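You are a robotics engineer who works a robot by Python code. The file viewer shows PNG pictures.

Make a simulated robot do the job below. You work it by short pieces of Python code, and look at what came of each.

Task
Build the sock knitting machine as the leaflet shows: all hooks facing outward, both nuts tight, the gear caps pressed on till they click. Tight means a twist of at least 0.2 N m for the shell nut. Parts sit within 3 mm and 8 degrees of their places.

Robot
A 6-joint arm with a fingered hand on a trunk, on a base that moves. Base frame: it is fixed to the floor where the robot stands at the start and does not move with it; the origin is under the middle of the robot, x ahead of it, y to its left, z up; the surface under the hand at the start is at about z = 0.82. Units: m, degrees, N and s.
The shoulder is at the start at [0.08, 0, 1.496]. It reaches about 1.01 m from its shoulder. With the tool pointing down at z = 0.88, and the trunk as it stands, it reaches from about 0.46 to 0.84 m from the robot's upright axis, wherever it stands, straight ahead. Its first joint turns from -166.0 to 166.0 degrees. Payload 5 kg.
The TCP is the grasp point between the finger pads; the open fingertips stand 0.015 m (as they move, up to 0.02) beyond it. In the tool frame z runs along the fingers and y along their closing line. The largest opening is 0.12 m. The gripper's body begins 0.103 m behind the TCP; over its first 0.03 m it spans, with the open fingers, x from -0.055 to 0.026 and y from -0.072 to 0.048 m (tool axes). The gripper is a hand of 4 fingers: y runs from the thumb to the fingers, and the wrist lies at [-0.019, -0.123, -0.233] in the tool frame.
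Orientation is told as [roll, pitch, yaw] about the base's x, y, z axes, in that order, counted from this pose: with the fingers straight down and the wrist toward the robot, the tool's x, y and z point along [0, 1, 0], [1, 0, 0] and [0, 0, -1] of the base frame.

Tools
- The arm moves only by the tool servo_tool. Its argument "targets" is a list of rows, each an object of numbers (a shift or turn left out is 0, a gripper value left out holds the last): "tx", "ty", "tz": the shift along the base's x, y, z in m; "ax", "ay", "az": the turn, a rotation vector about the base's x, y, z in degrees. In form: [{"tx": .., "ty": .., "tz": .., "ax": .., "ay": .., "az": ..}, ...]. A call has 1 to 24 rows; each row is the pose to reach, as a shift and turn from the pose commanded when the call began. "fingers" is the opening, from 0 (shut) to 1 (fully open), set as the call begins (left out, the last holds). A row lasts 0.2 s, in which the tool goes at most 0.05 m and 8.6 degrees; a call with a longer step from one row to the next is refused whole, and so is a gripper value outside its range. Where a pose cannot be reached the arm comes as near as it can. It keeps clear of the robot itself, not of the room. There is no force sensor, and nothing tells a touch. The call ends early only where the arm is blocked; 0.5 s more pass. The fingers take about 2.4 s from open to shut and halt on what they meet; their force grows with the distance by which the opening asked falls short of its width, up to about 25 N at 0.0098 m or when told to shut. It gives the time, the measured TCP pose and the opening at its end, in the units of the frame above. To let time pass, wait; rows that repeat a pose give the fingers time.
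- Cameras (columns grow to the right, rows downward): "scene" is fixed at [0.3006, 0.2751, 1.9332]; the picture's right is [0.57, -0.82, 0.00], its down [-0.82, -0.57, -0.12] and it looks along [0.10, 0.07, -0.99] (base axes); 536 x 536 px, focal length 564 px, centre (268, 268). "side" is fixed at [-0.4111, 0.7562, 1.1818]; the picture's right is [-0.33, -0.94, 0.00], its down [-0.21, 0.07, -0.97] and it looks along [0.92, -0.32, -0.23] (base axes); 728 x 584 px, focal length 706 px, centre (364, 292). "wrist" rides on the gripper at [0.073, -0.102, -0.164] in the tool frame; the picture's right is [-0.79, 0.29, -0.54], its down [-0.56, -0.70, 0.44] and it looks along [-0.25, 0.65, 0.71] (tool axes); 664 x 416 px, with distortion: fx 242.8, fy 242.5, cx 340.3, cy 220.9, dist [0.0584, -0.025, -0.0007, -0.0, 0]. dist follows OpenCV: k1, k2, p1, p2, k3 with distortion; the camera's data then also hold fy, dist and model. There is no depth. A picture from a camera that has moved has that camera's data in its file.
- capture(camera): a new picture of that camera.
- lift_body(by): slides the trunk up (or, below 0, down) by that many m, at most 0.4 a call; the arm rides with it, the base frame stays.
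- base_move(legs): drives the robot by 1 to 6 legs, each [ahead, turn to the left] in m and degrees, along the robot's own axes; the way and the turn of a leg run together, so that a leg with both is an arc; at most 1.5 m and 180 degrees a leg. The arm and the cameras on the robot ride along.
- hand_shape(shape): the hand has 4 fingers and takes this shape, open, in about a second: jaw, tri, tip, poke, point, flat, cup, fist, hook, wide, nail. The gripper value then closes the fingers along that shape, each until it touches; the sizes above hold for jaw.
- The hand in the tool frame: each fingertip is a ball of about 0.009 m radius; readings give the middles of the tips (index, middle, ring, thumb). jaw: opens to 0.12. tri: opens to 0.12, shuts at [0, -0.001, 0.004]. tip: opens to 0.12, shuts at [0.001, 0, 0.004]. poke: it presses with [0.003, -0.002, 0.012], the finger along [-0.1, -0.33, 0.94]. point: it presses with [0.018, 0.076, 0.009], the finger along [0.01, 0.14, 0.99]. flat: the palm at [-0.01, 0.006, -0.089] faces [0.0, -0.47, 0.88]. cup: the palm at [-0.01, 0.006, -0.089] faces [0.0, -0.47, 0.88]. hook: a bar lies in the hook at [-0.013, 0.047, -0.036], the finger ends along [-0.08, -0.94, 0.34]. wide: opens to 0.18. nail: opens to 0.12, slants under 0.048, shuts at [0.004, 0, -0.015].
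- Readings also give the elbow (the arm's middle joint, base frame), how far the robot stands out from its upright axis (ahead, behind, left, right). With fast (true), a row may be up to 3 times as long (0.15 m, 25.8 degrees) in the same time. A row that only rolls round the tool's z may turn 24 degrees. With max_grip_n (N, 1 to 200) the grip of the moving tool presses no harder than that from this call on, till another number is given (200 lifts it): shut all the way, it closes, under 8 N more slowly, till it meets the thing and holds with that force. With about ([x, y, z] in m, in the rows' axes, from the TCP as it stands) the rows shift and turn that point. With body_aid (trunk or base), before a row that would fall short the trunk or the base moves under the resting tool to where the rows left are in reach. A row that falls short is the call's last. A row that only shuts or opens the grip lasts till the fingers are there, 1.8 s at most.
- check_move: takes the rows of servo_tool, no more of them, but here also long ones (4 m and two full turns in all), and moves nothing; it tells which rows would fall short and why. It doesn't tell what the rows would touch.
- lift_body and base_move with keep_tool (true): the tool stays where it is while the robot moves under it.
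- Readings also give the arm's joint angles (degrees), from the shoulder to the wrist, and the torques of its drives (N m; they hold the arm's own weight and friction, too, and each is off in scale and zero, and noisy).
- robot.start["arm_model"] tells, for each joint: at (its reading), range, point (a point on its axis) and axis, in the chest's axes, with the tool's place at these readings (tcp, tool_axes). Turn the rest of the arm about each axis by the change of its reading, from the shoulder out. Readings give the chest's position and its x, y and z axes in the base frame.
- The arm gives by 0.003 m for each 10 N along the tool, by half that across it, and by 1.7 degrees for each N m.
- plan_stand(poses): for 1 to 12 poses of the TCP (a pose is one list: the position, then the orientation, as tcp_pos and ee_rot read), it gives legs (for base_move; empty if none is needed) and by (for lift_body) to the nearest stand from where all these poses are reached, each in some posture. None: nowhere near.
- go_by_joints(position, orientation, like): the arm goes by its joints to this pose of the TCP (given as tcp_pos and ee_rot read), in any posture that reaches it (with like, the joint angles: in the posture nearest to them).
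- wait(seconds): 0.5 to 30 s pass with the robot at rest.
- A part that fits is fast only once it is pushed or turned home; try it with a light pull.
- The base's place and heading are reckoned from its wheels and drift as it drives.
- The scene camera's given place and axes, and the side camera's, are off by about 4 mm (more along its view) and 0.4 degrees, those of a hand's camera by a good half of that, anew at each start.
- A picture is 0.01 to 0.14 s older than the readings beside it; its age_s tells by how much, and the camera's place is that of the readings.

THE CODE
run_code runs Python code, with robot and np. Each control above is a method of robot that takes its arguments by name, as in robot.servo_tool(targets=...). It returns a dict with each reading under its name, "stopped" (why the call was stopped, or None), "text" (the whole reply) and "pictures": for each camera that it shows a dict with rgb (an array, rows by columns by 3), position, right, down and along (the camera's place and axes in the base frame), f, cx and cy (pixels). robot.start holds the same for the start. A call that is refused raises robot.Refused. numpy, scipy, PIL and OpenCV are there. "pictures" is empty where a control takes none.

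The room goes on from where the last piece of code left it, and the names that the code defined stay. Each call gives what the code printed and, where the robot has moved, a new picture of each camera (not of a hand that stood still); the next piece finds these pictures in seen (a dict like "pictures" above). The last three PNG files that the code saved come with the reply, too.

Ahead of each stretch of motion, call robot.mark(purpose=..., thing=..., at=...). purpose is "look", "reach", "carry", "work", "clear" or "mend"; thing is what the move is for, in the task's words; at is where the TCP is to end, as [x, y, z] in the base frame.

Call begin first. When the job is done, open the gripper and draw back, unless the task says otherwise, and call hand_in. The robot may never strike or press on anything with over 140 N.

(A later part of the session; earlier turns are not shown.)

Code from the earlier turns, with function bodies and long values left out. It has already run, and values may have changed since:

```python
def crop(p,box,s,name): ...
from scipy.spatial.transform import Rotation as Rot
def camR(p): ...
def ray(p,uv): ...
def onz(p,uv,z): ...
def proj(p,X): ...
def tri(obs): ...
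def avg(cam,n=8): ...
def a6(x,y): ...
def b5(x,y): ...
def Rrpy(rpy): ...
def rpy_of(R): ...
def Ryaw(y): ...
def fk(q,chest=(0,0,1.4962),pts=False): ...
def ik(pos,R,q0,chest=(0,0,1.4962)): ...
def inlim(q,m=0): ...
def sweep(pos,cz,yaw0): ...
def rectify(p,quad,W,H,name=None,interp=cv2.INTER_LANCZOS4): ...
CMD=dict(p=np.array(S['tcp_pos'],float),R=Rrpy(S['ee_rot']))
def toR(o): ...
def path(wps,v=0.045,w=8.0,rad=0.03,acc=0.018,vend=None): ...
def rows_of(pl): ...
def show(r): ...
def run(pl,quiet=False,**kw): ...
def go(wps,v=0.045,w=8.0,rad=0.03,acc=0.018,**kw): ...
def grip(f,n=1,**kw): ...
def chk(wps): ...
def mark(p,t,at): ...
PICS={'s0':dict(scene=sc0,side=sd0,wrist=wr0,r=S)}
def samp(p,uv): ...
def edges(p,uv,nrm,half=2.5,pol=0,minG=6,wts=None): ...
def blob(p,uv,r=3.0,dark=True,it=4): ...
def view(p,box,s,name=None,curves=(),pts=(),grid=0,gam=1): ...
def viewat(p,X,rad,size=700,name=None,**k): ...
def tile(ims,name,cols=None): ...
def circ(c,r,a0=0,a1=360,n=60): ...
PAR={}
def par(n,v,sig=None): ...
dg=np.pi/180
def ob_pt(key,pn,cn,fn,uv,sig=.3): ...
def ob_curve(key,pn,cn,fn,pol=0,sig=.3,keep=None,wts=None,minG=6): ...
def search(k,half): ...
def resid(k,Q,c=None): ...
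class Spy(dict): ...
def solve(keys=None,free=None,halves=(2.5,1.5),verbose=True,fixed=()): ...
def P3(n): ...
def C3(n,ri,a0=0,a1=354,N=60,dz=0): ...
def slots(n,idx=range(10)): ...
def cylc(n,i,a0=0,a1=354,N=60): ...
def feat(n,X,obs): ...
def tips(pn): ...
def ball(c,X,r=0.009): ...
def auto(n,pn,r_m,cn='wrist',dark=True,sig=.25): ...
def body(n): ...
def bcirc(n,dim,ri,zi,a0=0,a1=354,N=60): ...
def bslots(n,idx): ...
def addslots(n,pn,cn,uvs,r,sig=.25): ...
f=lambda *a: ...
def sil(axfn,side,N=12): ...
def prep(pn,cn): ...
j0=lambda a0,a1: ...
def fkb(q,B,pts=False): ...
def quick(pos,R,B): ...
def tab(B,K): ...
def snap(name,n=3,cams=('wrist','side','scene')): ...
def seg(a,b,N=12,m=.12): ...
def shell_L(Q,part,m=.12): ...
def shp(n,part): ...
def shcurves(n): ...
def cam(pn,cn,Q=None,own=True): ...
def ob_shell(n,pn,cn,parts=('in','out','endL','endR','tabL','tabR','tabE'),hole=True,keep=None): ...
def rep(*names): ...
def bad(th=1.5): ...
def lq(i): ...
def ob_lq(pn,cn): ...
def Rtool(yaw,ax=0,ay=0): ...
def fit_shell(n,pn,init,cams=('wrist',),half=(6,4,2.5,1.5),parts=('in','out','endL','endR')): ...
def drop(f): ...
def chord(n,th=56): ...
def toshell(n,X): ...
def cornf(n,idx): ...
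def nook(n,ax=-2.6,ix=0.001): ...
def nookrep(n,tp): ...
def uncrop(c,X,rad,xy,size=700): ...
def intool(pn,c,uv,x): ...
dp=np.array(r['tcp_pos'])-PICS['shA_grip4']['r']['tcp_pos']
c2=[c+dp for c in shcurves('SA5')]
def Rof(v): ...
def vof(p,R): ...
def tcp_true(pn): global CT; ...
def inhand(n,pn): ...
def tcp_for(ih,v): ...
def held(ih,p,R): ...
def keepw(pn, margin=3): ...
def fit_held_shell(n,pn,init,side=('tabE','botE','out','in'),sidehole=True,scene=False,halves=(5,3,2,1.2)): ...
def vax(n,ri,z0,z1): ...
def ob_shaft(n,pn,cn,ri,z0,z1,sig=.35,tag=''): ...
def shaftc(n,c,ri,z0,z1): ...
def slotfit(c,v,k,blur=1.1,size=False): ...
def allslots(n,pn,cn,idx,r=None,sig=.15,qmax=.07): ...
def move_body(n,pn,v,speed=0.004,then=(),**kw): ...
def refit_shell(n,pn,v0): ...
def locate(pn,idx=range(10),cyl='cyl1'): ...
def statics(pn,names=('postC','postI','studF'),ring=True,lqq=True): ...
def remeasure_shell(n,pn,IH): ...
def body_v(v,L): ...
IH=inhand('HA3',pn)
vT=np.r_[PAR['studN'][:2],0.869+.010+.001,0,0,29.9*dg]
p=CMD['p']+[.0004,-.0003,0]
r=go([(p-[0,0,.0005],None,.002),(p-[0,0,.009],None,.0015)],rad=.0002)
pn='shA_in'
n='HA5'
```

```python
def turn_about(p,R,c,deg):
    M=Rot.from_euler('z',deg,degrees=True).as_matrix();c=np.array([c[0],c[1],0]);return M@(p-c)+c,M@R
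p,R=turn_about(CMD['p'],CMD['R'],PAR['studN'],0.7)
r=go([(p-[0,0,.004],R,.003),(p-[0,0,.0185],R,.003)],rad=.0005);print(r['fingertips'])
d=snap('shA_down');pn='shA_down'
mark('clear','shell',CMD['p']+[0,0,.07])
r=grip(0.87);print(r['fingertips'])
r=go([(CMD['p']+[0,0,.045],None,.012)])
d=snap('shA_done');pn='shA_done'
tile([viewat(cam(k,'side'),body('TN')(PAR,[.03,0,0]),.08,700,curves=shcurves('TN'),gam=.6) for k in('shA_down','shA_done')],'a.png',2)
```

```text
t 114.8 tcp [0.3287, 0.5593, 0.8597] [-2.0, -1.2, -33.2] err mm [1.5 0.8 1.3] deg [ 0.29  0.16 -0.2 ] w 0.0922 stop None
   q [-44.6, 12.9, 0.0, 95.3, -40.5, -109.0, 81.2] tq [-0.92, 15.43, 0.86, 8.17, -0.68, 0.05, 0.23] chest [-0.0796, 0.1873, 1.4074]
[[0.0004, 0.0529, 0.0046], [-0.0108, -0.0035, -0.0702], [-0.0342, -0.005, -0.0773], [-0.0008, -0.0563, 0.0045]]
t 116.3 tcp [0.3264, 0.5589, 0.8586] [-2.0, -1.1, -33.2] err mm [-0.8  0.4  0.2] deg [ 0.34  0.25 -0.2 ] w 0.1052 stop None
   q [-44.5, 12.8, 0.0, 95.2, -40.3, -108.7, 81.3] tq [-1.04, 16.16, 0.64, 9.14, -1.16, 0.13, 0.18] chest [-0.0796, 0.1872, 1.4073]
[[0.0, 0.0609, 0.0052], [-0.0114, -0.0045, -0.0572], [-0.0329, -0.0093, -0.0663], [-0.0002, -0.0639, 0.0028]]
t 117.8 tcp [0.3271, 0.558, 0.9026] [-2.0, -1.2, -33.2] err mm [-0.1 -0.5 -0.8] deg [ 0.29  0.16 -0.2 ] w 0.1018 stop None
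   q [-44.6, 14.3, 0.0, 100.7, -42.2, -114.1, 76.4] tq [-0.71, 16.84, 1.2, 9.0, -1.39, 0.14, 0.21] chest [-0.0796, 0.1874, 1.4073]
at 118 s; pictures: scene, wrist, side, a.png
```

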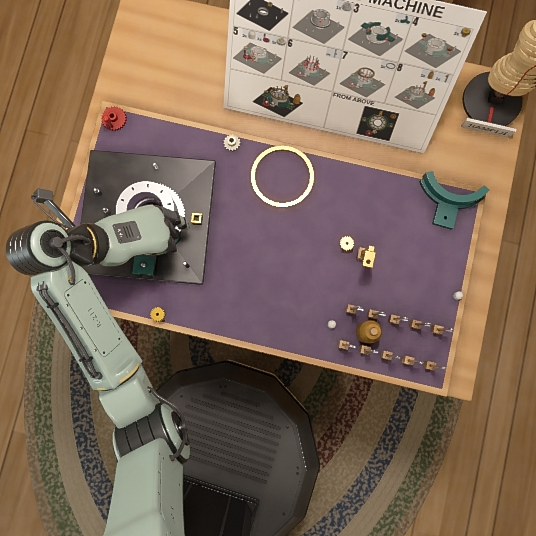

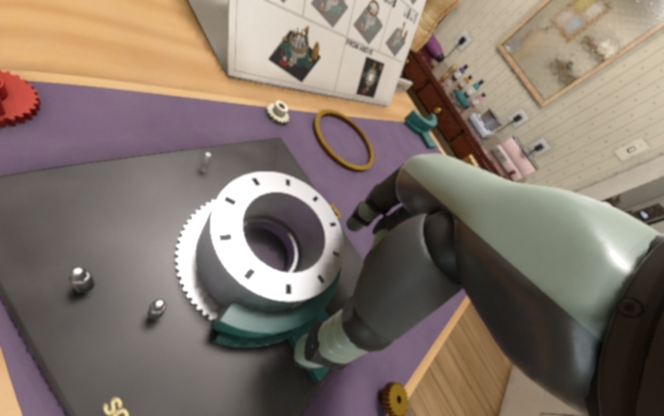

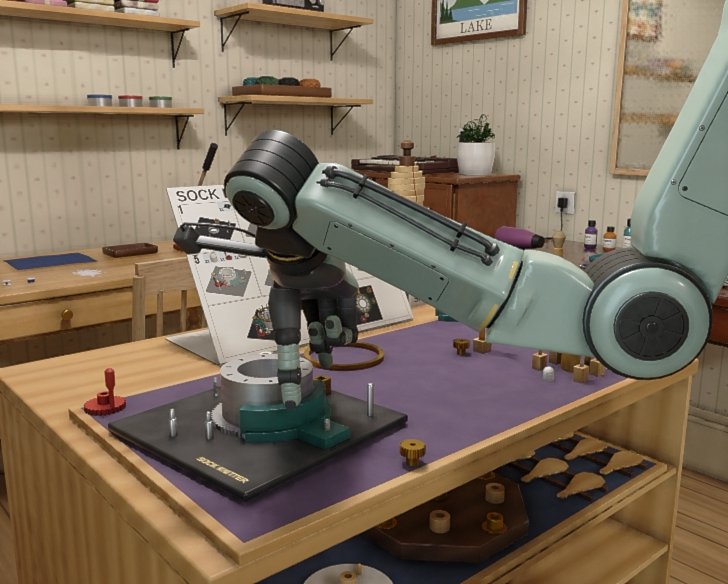

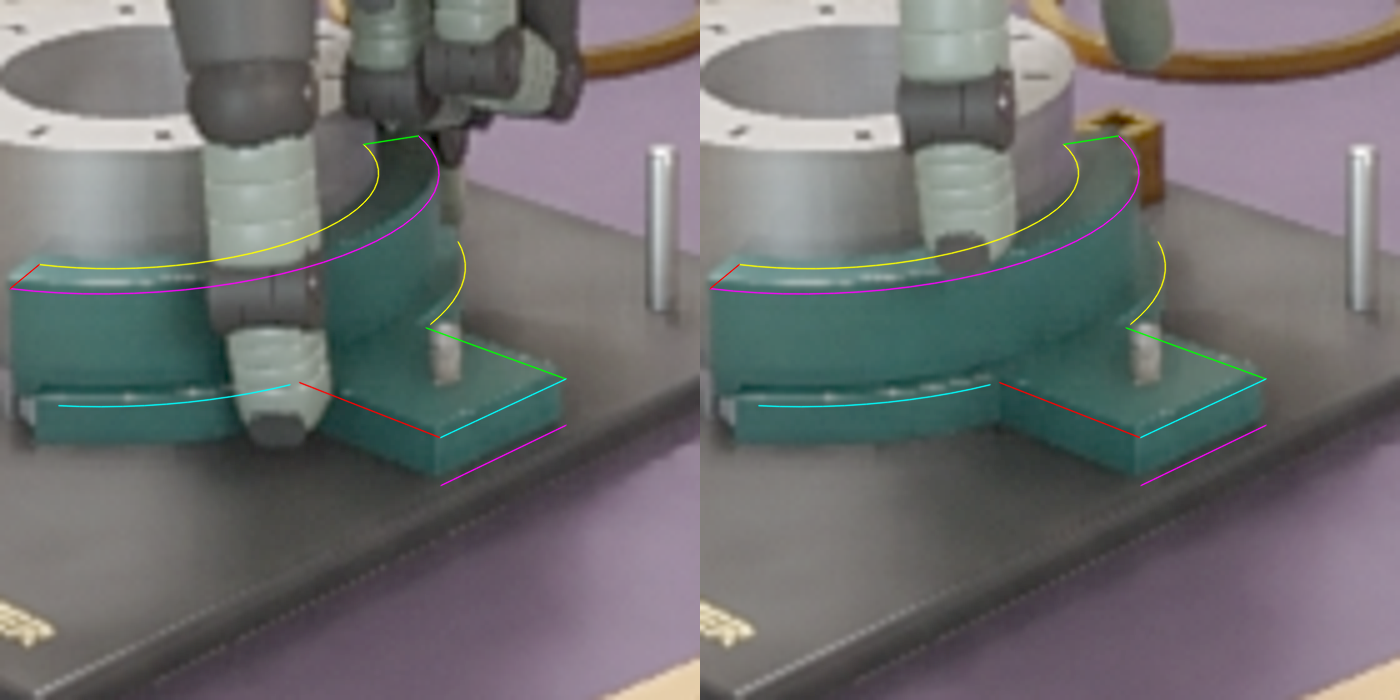

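```python
def lean(R,az,deg):
    """lean the fingers toward compass direction az"""
    return Rot.from_rotvec(np.array([np.sin(az*dg),-np.cos(az*dg),0])*deg,degrees=True).as_matrix()@R
def safe_go(wps,**kw):
    pk={k:kw.pop(k) for k in('v','w','rad','acc') if k in kw};pl=path(wps,**pk)
    k=np.unique(np.linspace(0,len(pl)-1,min(24,len(pl))).round().astype(int));t=robot.check_move(targets=rows_of([pl[i] for i in k]))['text']
    if 'every row' not in t: print(len(pl),t);raise RuntimeError('out of reach')
    return run(pl,**kw)
pn='shA_done';prep(pn,'wrist');statics(pn);allslots('cyl2',pn,'wrist',range(10));solve(lambda k:k[1]==pn,free=['w_'+pn],halves=(2,1.2),verbose=0)
n='SN';par(n,PAR['TN']+[0,0,.002,0,0,0],[.01,.01,.01,.06,.06,.1]);ob_shell(n,pn,'wrist',('endL','out'),hole=False,keep=keepw(pn,8));ob_shell(n,pn,'side',('out',),hole=False,keep=lambda u:(u[:,0]<280));ob_shell(n,pn,'side',('botE','botL'),hole=False);ob_shell(n,pn,'scene',('botE','botR'),hole=False)
SD=solve(lambda k:k[0].startswith(n),free=[n],halves=(2,1.2),verbose=0);rep(n);print(PAR[n][3:]/dg)
g,Rg,yg,L=nook('SB');g[2]-=.002;g=g+Ryaw(yg)[:,1]*.001
mark('reach','shell',g)
r=safe_go([(CMD['p']+[0,0,.035],lean(CMD['R'],62,9),.015),(np.r_[g[:2]+[-.06,.07],.95],Rg),(g+[0,0,.05],Rg,.025),(g+[0,0,.012],Rg,.012)],rad=.015,fingers=.87);print(r['fingertips'])
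d=snap('shB_pre');pn='shB_pre';prep(pn,'wrist');ob_lq(pn,'wrist');ob_shell('SB',pn,'wrist',('in','endL','out'),hole=False,keep=keepw(pn,6))
solve(lambda k:k[1]==pn,free=['w_'+pn],halves=(2.5,1.2),verbose=1)
def tips_true(pn):
    p,R=tcp_true(pn);return p+np.array(PICS[pn]['r']['fingertips'])@R.T
nookrep('SB',tips(pn));nookrep('SB',tips_true(pn))
cs=cam(pn,'side');cw=cam(pn,'wrist')
tile([viewat(cs,g+[0,0,.02],.09,curves=[ball(cs,t) for t in tips(pn)]+shcurves('SB'),gam=.6),viewat(cw,g+[0,0,0.01],.09,curves=[ball(cw,t) for t in tips(pn)]+shcurves('SB'),gam=.7)],'a.png')
```

```text
SN [ 0.2757  0.5524  0.8565  0.0016 -0.0074  0.5228] [0.2 0.1 0.1 2.9 5.7 2.6]
[ 0.0895 -0.4228 29.9548]
t 122.7 tcp [0.7425, 0.1221, 0.8591] [0.0, -2.4, -42.4] err mm [-0.3 -0.4  0.3] deg [0.13 0.15 0.08] w 0.1018 stop None
   q [18.6, 40.6, 0.0, 49.1, -28.5, -61.2, 48.7] tq [-0.17, 26.8, 1.1, 10.96, -0.84, 0.79, 0.15] chest [-0.0795, 0.1873, 1.4073]
[[0.0, 0.0609, 0.0052], [-0.0109, -0.0057, -0.057], [-0.0327, -0.0073, -0.0662], [0.0, -0.0616, 0.0028]]
w_shB_pre [-1.13 -0.52  0.52] [ 0.075 -0.08  -0.005] sd [0.3 0.3 0.4] [0.09 0.09 0.07]
rms {'SBendL shB_pre wrist': (0.7, 4)}
index from corner: along 13.0 across -1.4 height 22.8 | thumb from tab side 12.0 from foot 12.4 height 20.1
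index from corner: along 13.1 across -1.8 height 22.0 | thumb from tab side 11.7 from foot 12.6 height 19.3
at 123 s; pictures: scene, wrist, side, a.png
```

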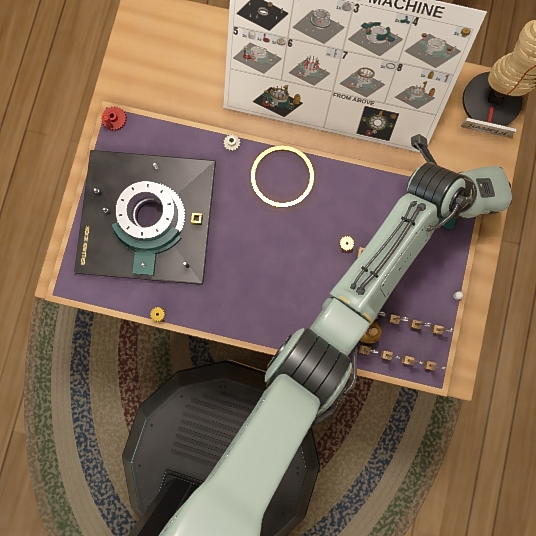

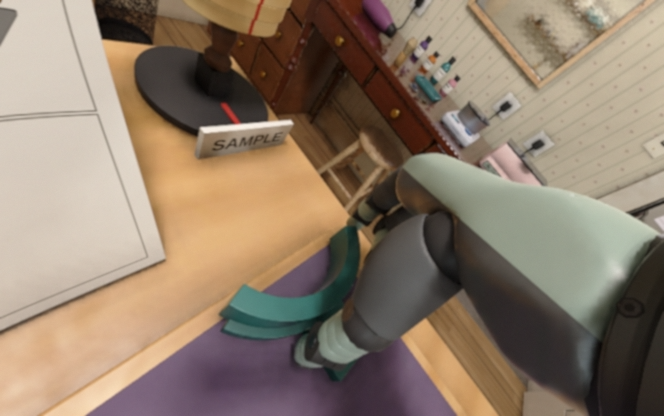

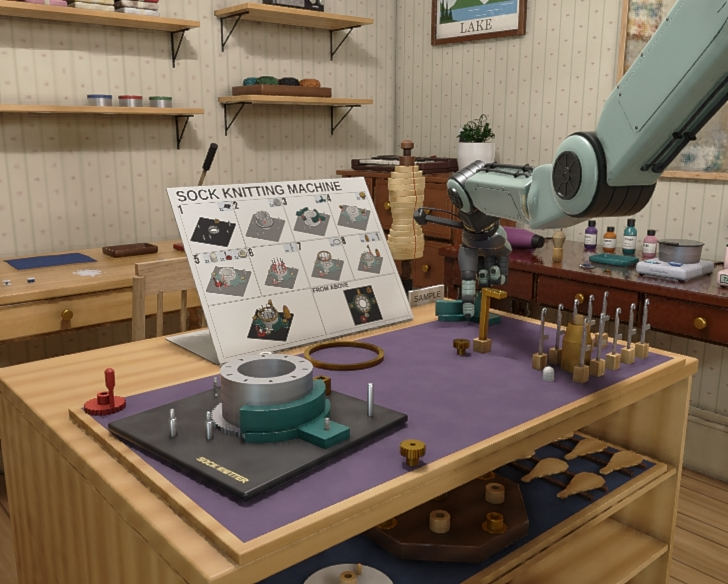

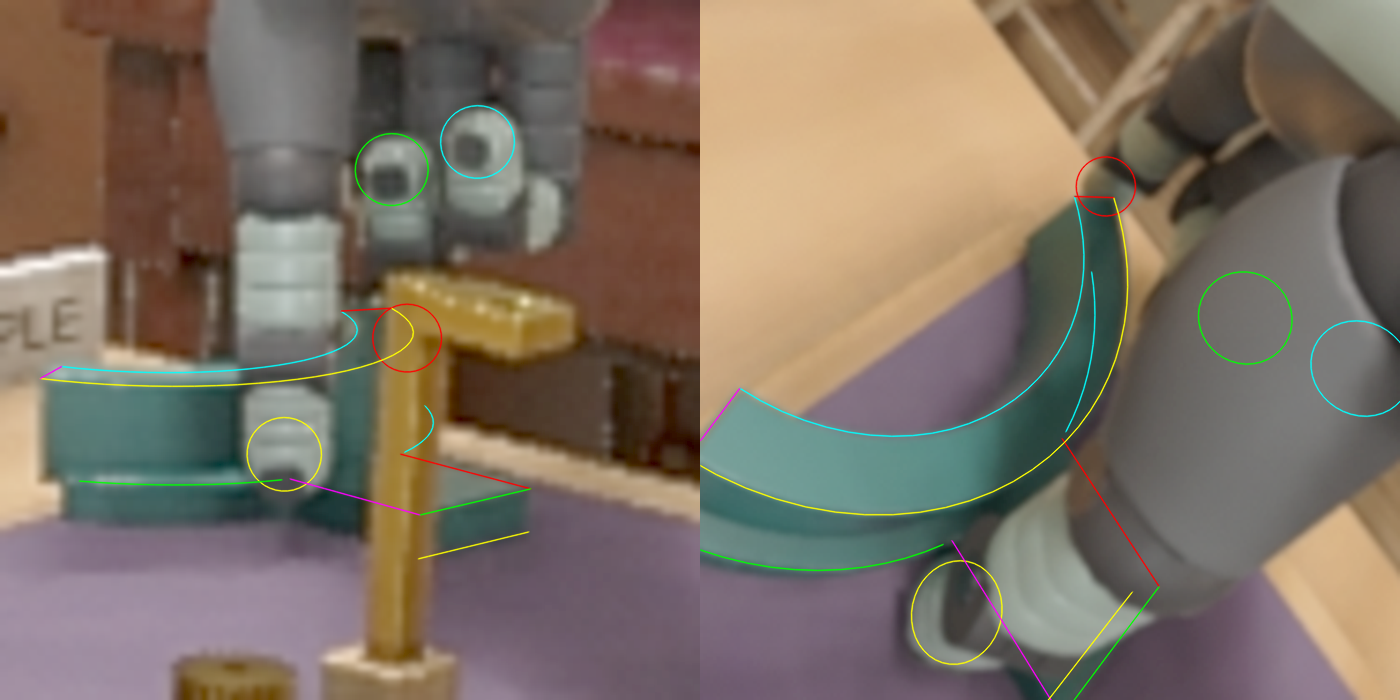

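```python
p=CMD['p']+Ryaw(yg)[:,0]*.0016+[0,0,-.0124]
r=go([(p,None,0.004)]);nookrep('SB',np.array(r['tcp_pos'])+np.array(r['fingertips'])@Rrpy(r['ee_rot']).T)
r=grip(0.66,max_grip_n=20);nookrep('SB',np.array(r['tcp_pos'])+np.array(r['fingertips'])@Rrpy(r['ee_rot']).T);r_g=r
assert r['grip_width']>0.088
mark('carry','shell',(0.392,0.644,0.86))
r=go([(CMD['p']+[0,0,.014],None,0.004)]);print(r['fingertips'])
d=snap('shB_lift');pn='shB_lift';prep(pn,'wrist')
dp=np.array(r['tcp_pos'])-r_g['tcp_pos']
cs=cam(pn,'side');cw=cam(pn,'wrist');c2=[c+dp for c in shcurves('SB')]
tile([viewat(cs,g+[0,0,.02],.09,curves=c2,gam=.6),viewat(cw,g+[0,0.02,0.01],.1,curves=c2,gam=.7)],'a.png')
```

```text
t 123.8 tcp [0.7444, 0.1227, 0.8478] [0.0, -2.4, -42.4] err mm [ 0.5 -1.   1.4] deg [0.13 0.15 0.08] w 0.1017 stop None
   q [18.5, 41.5, 0.0, 45.5, -29.2, -58.9, 50.3] tq [-0.19, 26.04, 1.1, 10.13, -0.74, 0.71, 0.19] chest [-0.0799, 0.1872, 1.4074]
index from corner: along 14.0 across 0.3 height 11.5 | thumb from tab side 12.0 from foot 10.5 height 8.8
t 125.1 tcp [0.7437, 0.1236, 0.8489] [0.1, -1.9, -42.4] err mm [-0.2 -0.1  2.5] deg [0.55 0.45 0.08] w 0.0876 stop None
   q [18.6, 41.7, 0.0, 45.3, -28.8, -59.1, 50.1] tq [0.14, 25.64, 0.78, 10.6, -1.1, 0.84, 0.12] chest [-0.0801, 0.1874, 1.4073]
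index from corner: along 3.6 across 0.1 height 12.4 | thumb from tab side 8.2 from foot 7.3 height 10.6
Traceback (most recent call last):
  File "code54", line 5, in <module>
    assert r['grip_width']>0.088
           ^^^^^^^^^^^^^^^^^^^^^
AssertionError
at 125 s; pictures: scene, wrist, side
```

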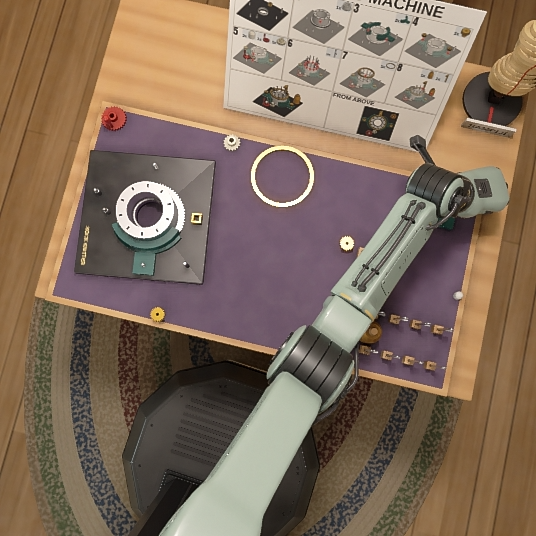

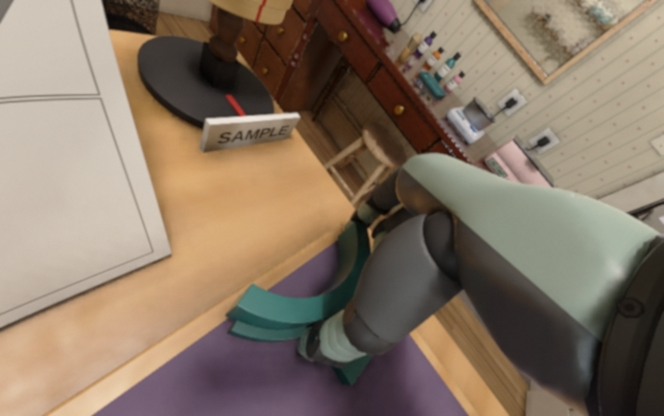

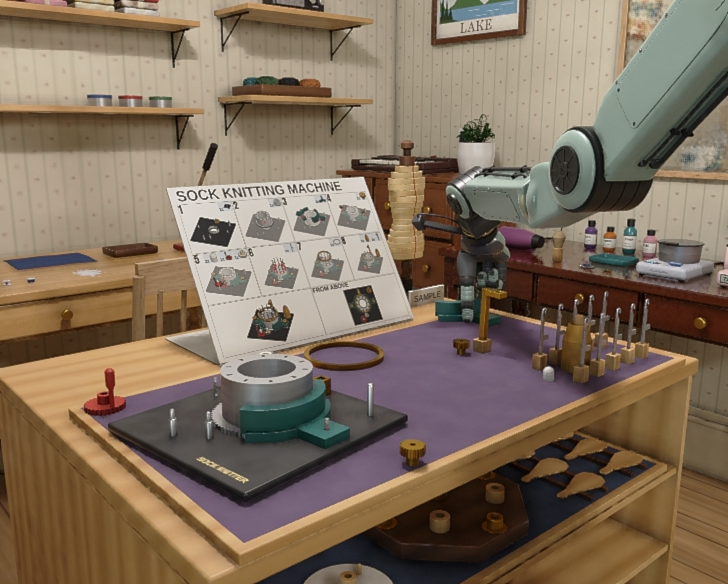

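```python
print(r['fingertips']);r_g=r;d0=snap('shB_grip',cams=('wrist',))
mark('carry','shell',(0.392,0.644,0.86))
r=go([(CMD['p']+[0,0,.014],None,0.003)]);print(r['fingertips'])
d=snap('shB_lift');pn='shB_lift';prep(pn,'wrist')
dp=np.array(r['tcp_pos'])-r_g['tcp_pos']
cs=cam(pn,'side');cw=cam(pn,'wrist');c2=[c+dp for c in shcurves('SB')];c3=shcurves('HA4');c3=[proj(cam('shA_over3','wrist'),c) for c in c3]
tile([viewat(cs,g+[0,0,.02],.09,curves=c2,gam=.6),view(cw,(210,200,390,400),3.5,curves=c3,gam=.7),view(d0['wrist'],(210,200,390,400),3.5,curves=c3,gam=.7)],'a.png')
```

```text
[[-0.0004, 0.0517, 0.0046], [-0.0111, -0.0039, -0.0629], [-0.0331, -0.0079, -0.0714], [-0.0002, -0.0561, 0.0028]]
t 126.5 tcp [0.7446, 0.1233, 0.86] [0.0, -2.6, -42.3] err mm [ 0.7 -0.4 -0.4] deg [-0.   -0.    0.18] w 0.0878 stop None
   q [18.5, 41.0, 0.0, 48.6, -28.7, -61.0, 49.1] tq [-0.66, 28.68, 0.87, 11.73, -0.93, 0.99, 0.18] chest [-0.0792, 0.1872, 1.4073]
[[-0.0004, 0.0517, 0.0046], [-0.011, -0.0027, -0.0696], [-0.0331, -0.0054, -0.0778], [0.0001, -0.0563, 0.0032]]
at 126 s; pictures: scene, wrist, side
```

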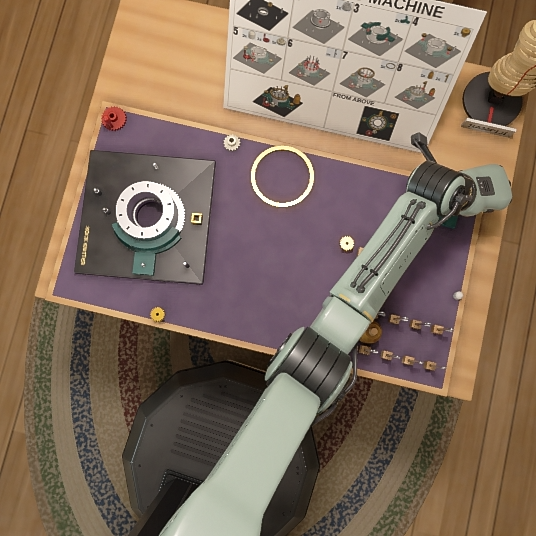

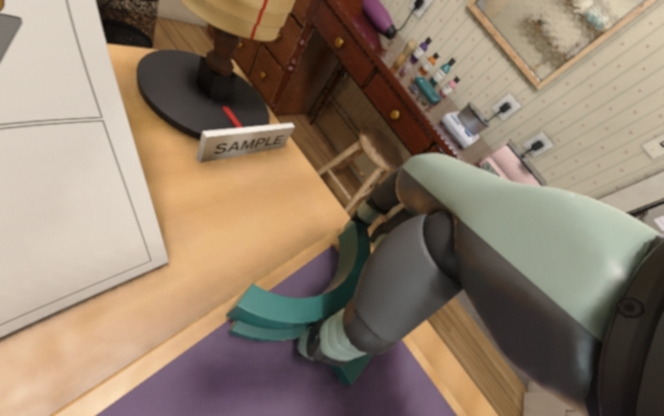

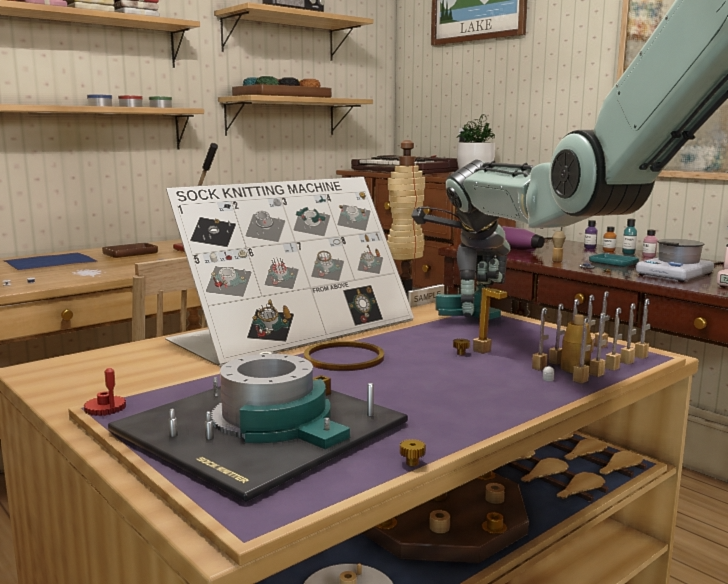

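View /workdir/runs/start0/a.png

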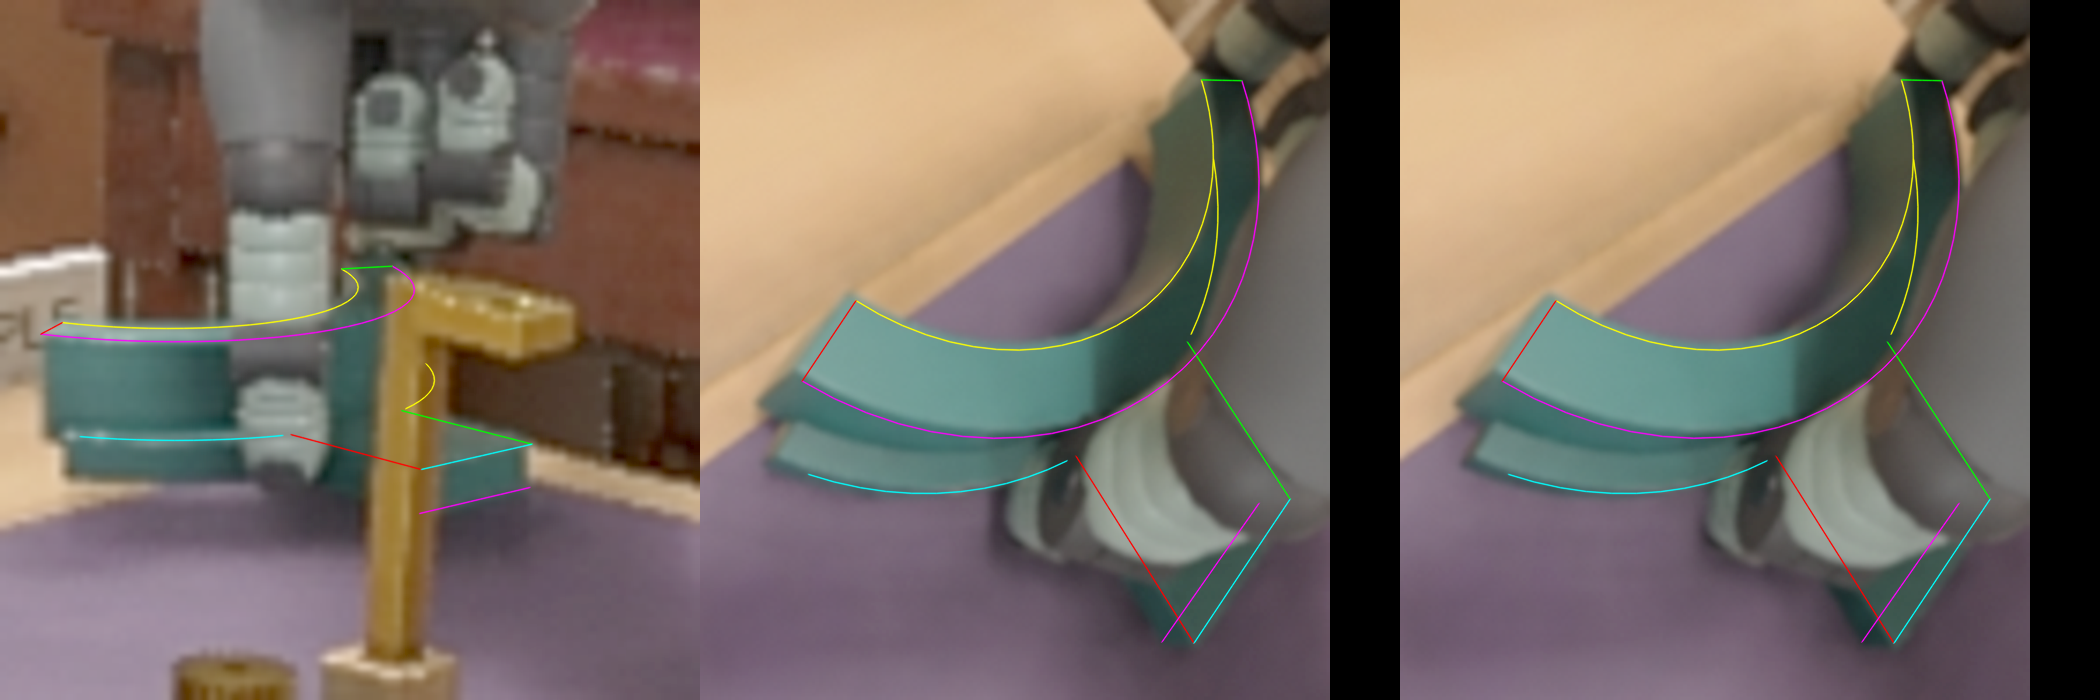

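```python
pg=np.array(r_g['tcp_pos']);Rg_=Rrpy(r_g['ee_rot'])
IH=((PAR['SB'][:3]-pg)@Rg_,Rg_.T@Rof(PAR['SB']));print(IH[0])
ang=np.arctan2(*(PAR['studF']-PAR['studN'])[[1,0]]);uN=np.array([np.cos(ang),np.sin(ang),0])
vT=np.r_[PAR['studF'][:2],0.870+.010+.007,0,0,ang+np.pi];pT,RT=tcp_for(IH,vT);print(pT,rpy_of(RT))
off=uN*.004
r=safe_go([(np.r_[CMD['p'][:2]+[-.01,.01],.93],None,.02),((0.60,0.42,.95),Rtool(50,-2.6),.035),(np.r_[(pT+off)[:2],.945],RT,.035),(pT+off,RT,.01)],acc=.01,rad=.015,w=8.3);print(r['fingertips'])
d=snap('shB_over');pn='shB_over';prep(pn,'wrist')
par('HB',held(IH,*tcp_true(pn)))
tile([viewat(cam(pn,cn),body('HB')(PAR,[.03,0,0]),.09,700,curves=shcurves('HB'),gam=.6,grid=10) for cn in('side','wrist','scene')],'a.png',2)
```

```text
[-0.032  -0.0414  0.0038]
[0.3948 0.6451 0.8923] [  0.1009  -1.8989 148.6069]
35 would fall short: row 19, 20, 21, 22, 23, 24 (row 19: joint 5 at its end (1 is at the shoulder); short by 0.02 m and 167.0 degrees; another posture of the arm reaches the last pose; with body_aid the robot looks for a place from which the rows are in reach)
fingertips at the last pose, as now bent (base frame): [[0.354, 0.674, 0.889], [0.409, 0.654, 0.962], [0.422, 0.672, 0.97], [0.446, 0.618, 0.887]]
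Traceback (most recent call last):
  File "code56", line 7, in <module>
    r=safe_go([(np.r_[CMD['p'][:2]+[-.01,.01],.93],None,.02),((0.60,0.42,.95),Rtool(50,-2.6),.035),(np.r_[(pT+off)[:2],.945],RT,.035),(pT+off,RT,.01)],acc=.01,rad=.015,w=8.3);print(r['fingertips'])
  File "code53", line 8, in safe_go
    if 'every row' not in t: print(len(pl),t);raise RuntimeError('out of reach')
                                              ^^^^^^^^^^^^^^^^^^^^^^^^^^^^^^^^^^
RuntimeError: out of reach
at 126 s; pictures: scene, wrist, side
```

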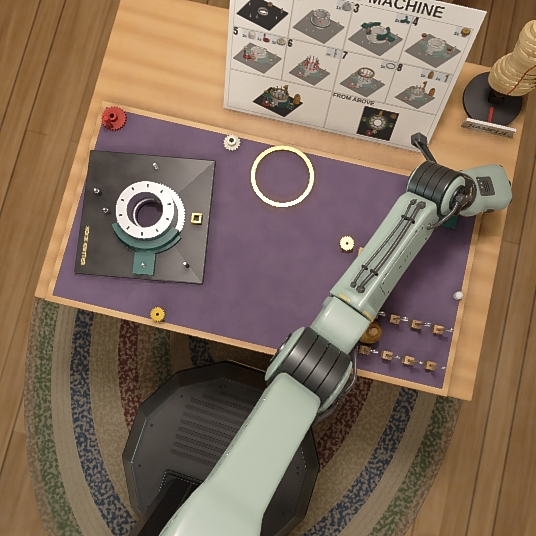

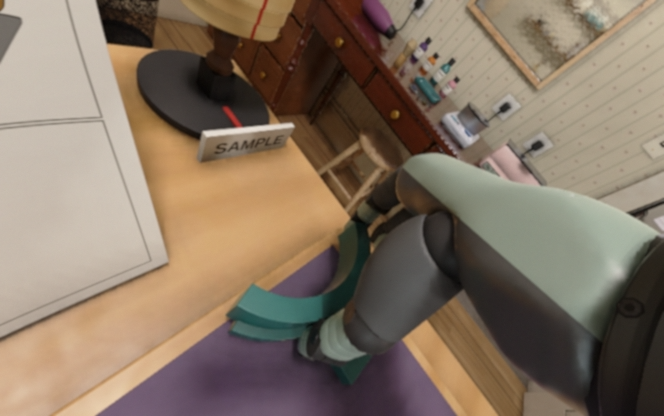

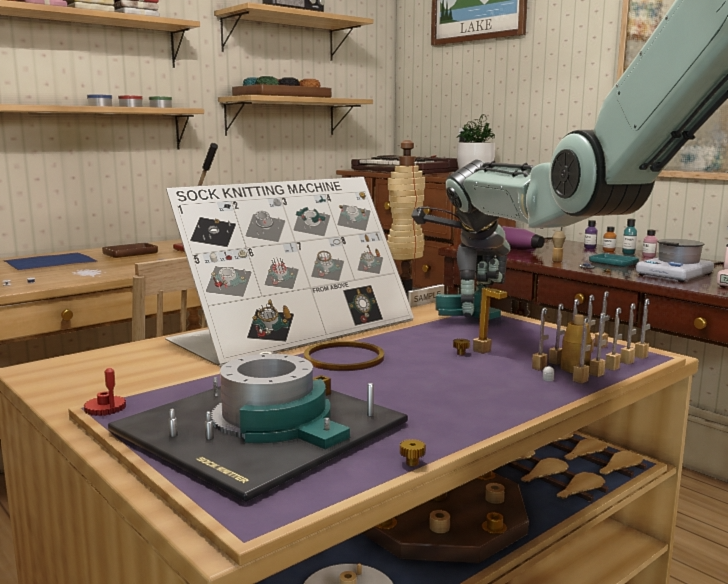

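```python
def rows_of(pl):
    out=[];prev=np.zeros(3)
    for p,R in pl:
        d=p-CMD['p']; a=Rot.from_matrix(R@CMD['R'].T).as_rotvec(degrees=True);m=np.linalg.norm(a)
        if m>1e-6: a=min((a*(m+360*k)/m for k in(-1,0,1)),key=lambda x:np.linalg.norm(x-prev))
        prev=a;out.append(dict(tx=float(d[0]),ty=float(d[1]),tz=float(d[2]),ax=float(a[0]),ay=float(a[1]),az=float(a[2])))
    return out
r=safe_go([(np.r_[CMD['p'][:2]+[-.01,.01],.93],None,.02),((0.60,0.42,.95),Rtool(50,-2.6),.035),(np.r_[(pT+off)[:2],.945],RT,.035),(pT+off,RT,.01)],acc=.01,rad=.015,w=8.3);print(r['fingertips'])
d=snap('shB_over');pn='shB_over';prep(pn,'wrist')
par('HB',held(IH,*tcp_true(pn)))
tile([viewat(cam(pn,cn),body('HB')(PAR,[.03,0,0]),.09,700,curves=shcurves('HB'),gam=.6,grid=10) for cn in('side','wrist','scene')],'a.png',2)
```

```text
t 134.2 tcp [0.4, 0.6473, 0.8914] [0.2, -2.0, 148.4] err mm [ 1.7  0.2 -0.9] deg [-0.03  0.14 -0.2 ] w 0.0784 stop None
   q [-19.0, 43.7, 0.0, 49.2, 37.3, -106.0, -105.6] tq [-0.42, 26.18, 1.14, 9.09, 1.35, -0.6, 0.2] chest [-0.0795, 0.1875, 1.4073]
[[-0.0005, 0.049, 0.0049], [-0.0109, -0.0039, -0.0566], [-0.0328, -0.0081, -0.0645], [0.0001, -0.0505, 0.0026]]
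at 134 s; pictures: scene, wrist, side, a.png
```

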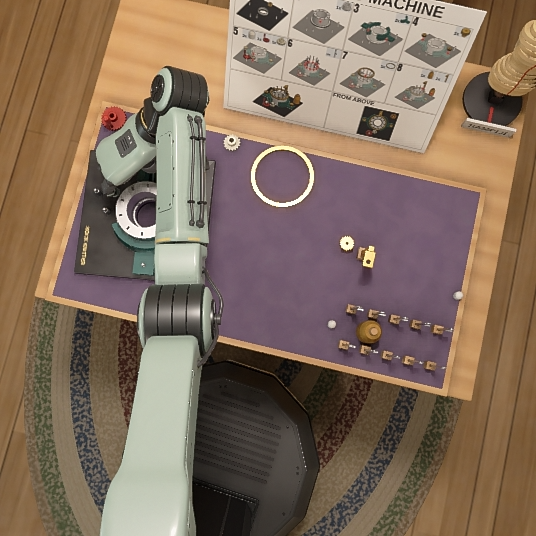

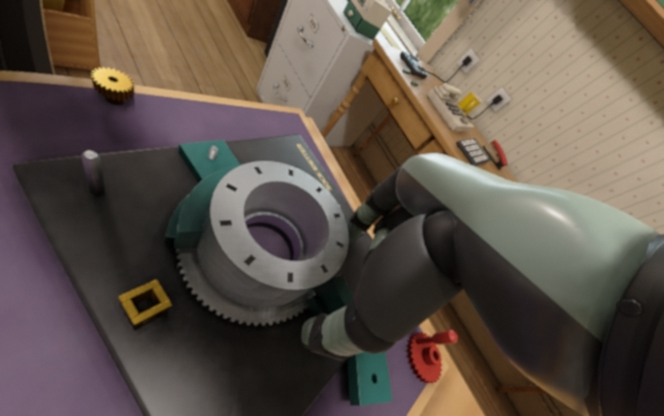

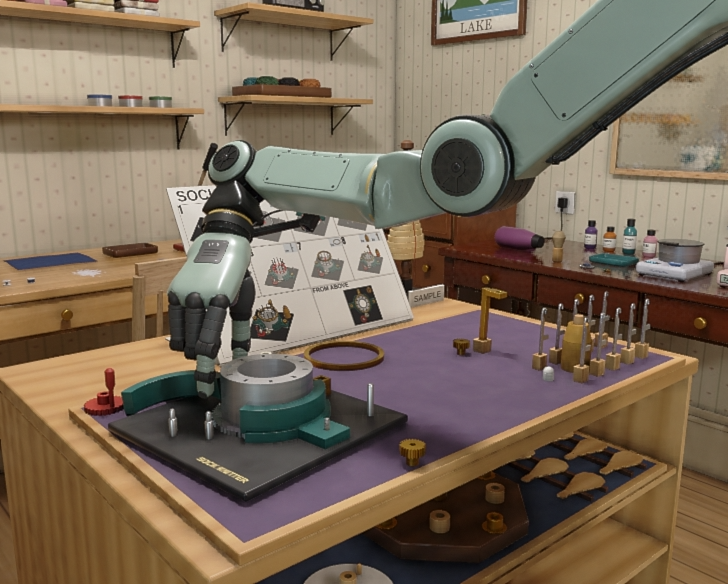

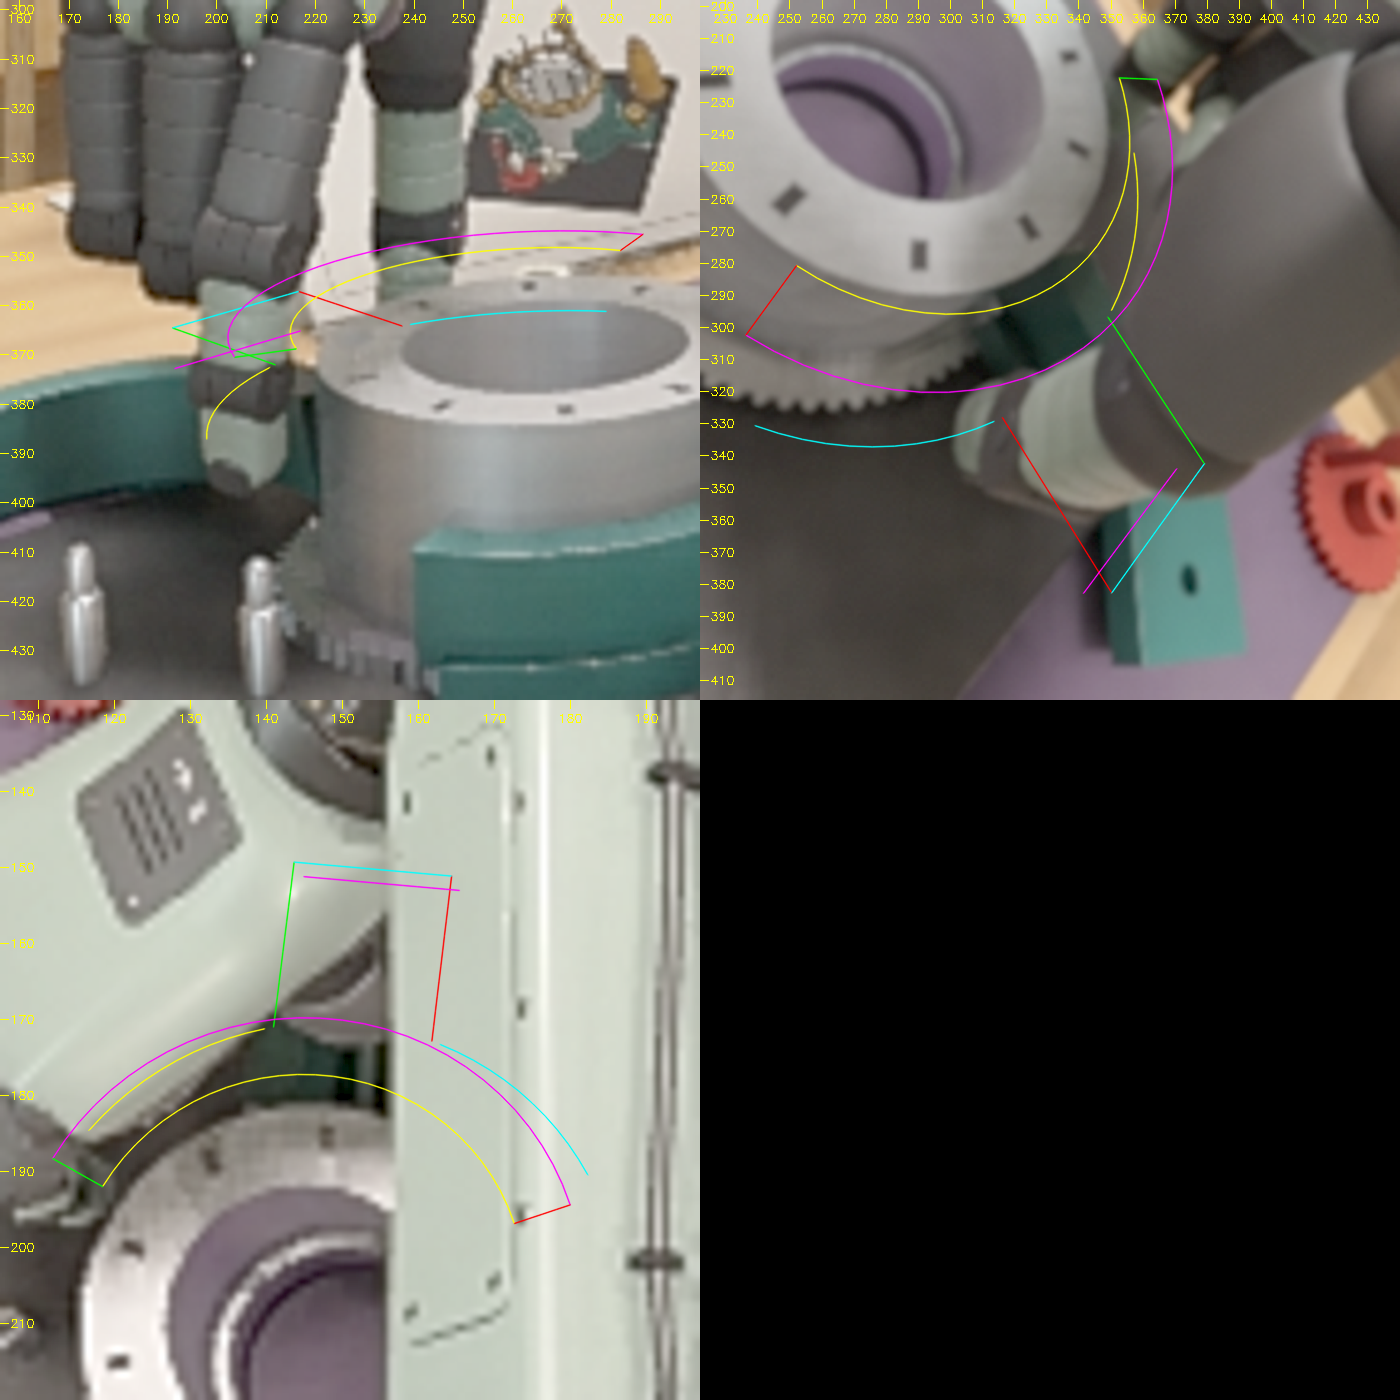

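```python
ref=PICS['shB_lift']
df=np.abs(d['side']['f32']-ref['side']['f32']).mean(2)
tile([view(d['side'],(70,340,330,480),5,grid=10,gam=.7),view(ref['side'],(70,340,330,480),5,gam=.7)],'a.png',1)
view(d['wrist'],(280,250,480,416),6,'b.png',grid=10,gam=.7)
print(allslots('cyl2',pn,'wrist',range(10)))
tile([view(d['scene'],(70,90,220,290),5,grid=10),view(ref['scene'],(70,90,220,290),5)],'c.png')
```

```text
0:(0.74,2.03 q0.05) 1:(1.95,1.06 q0.04) 2:(2.20,-0.27 q0.04) 3:(1.50,-1.32 q0.03) 4:(0.65,-1.90 q0.03) 5:(-0.70,-1.80 q0.02) 6:(-1.68,-1.10 q0.08) 7:(-1.90,0.19 q0.14) 8:(-1.44,1.38 q0.07) 9:(-0.30,2.09 q0.03)
at 134 s; pictures: a.png, b.png, c.png
```

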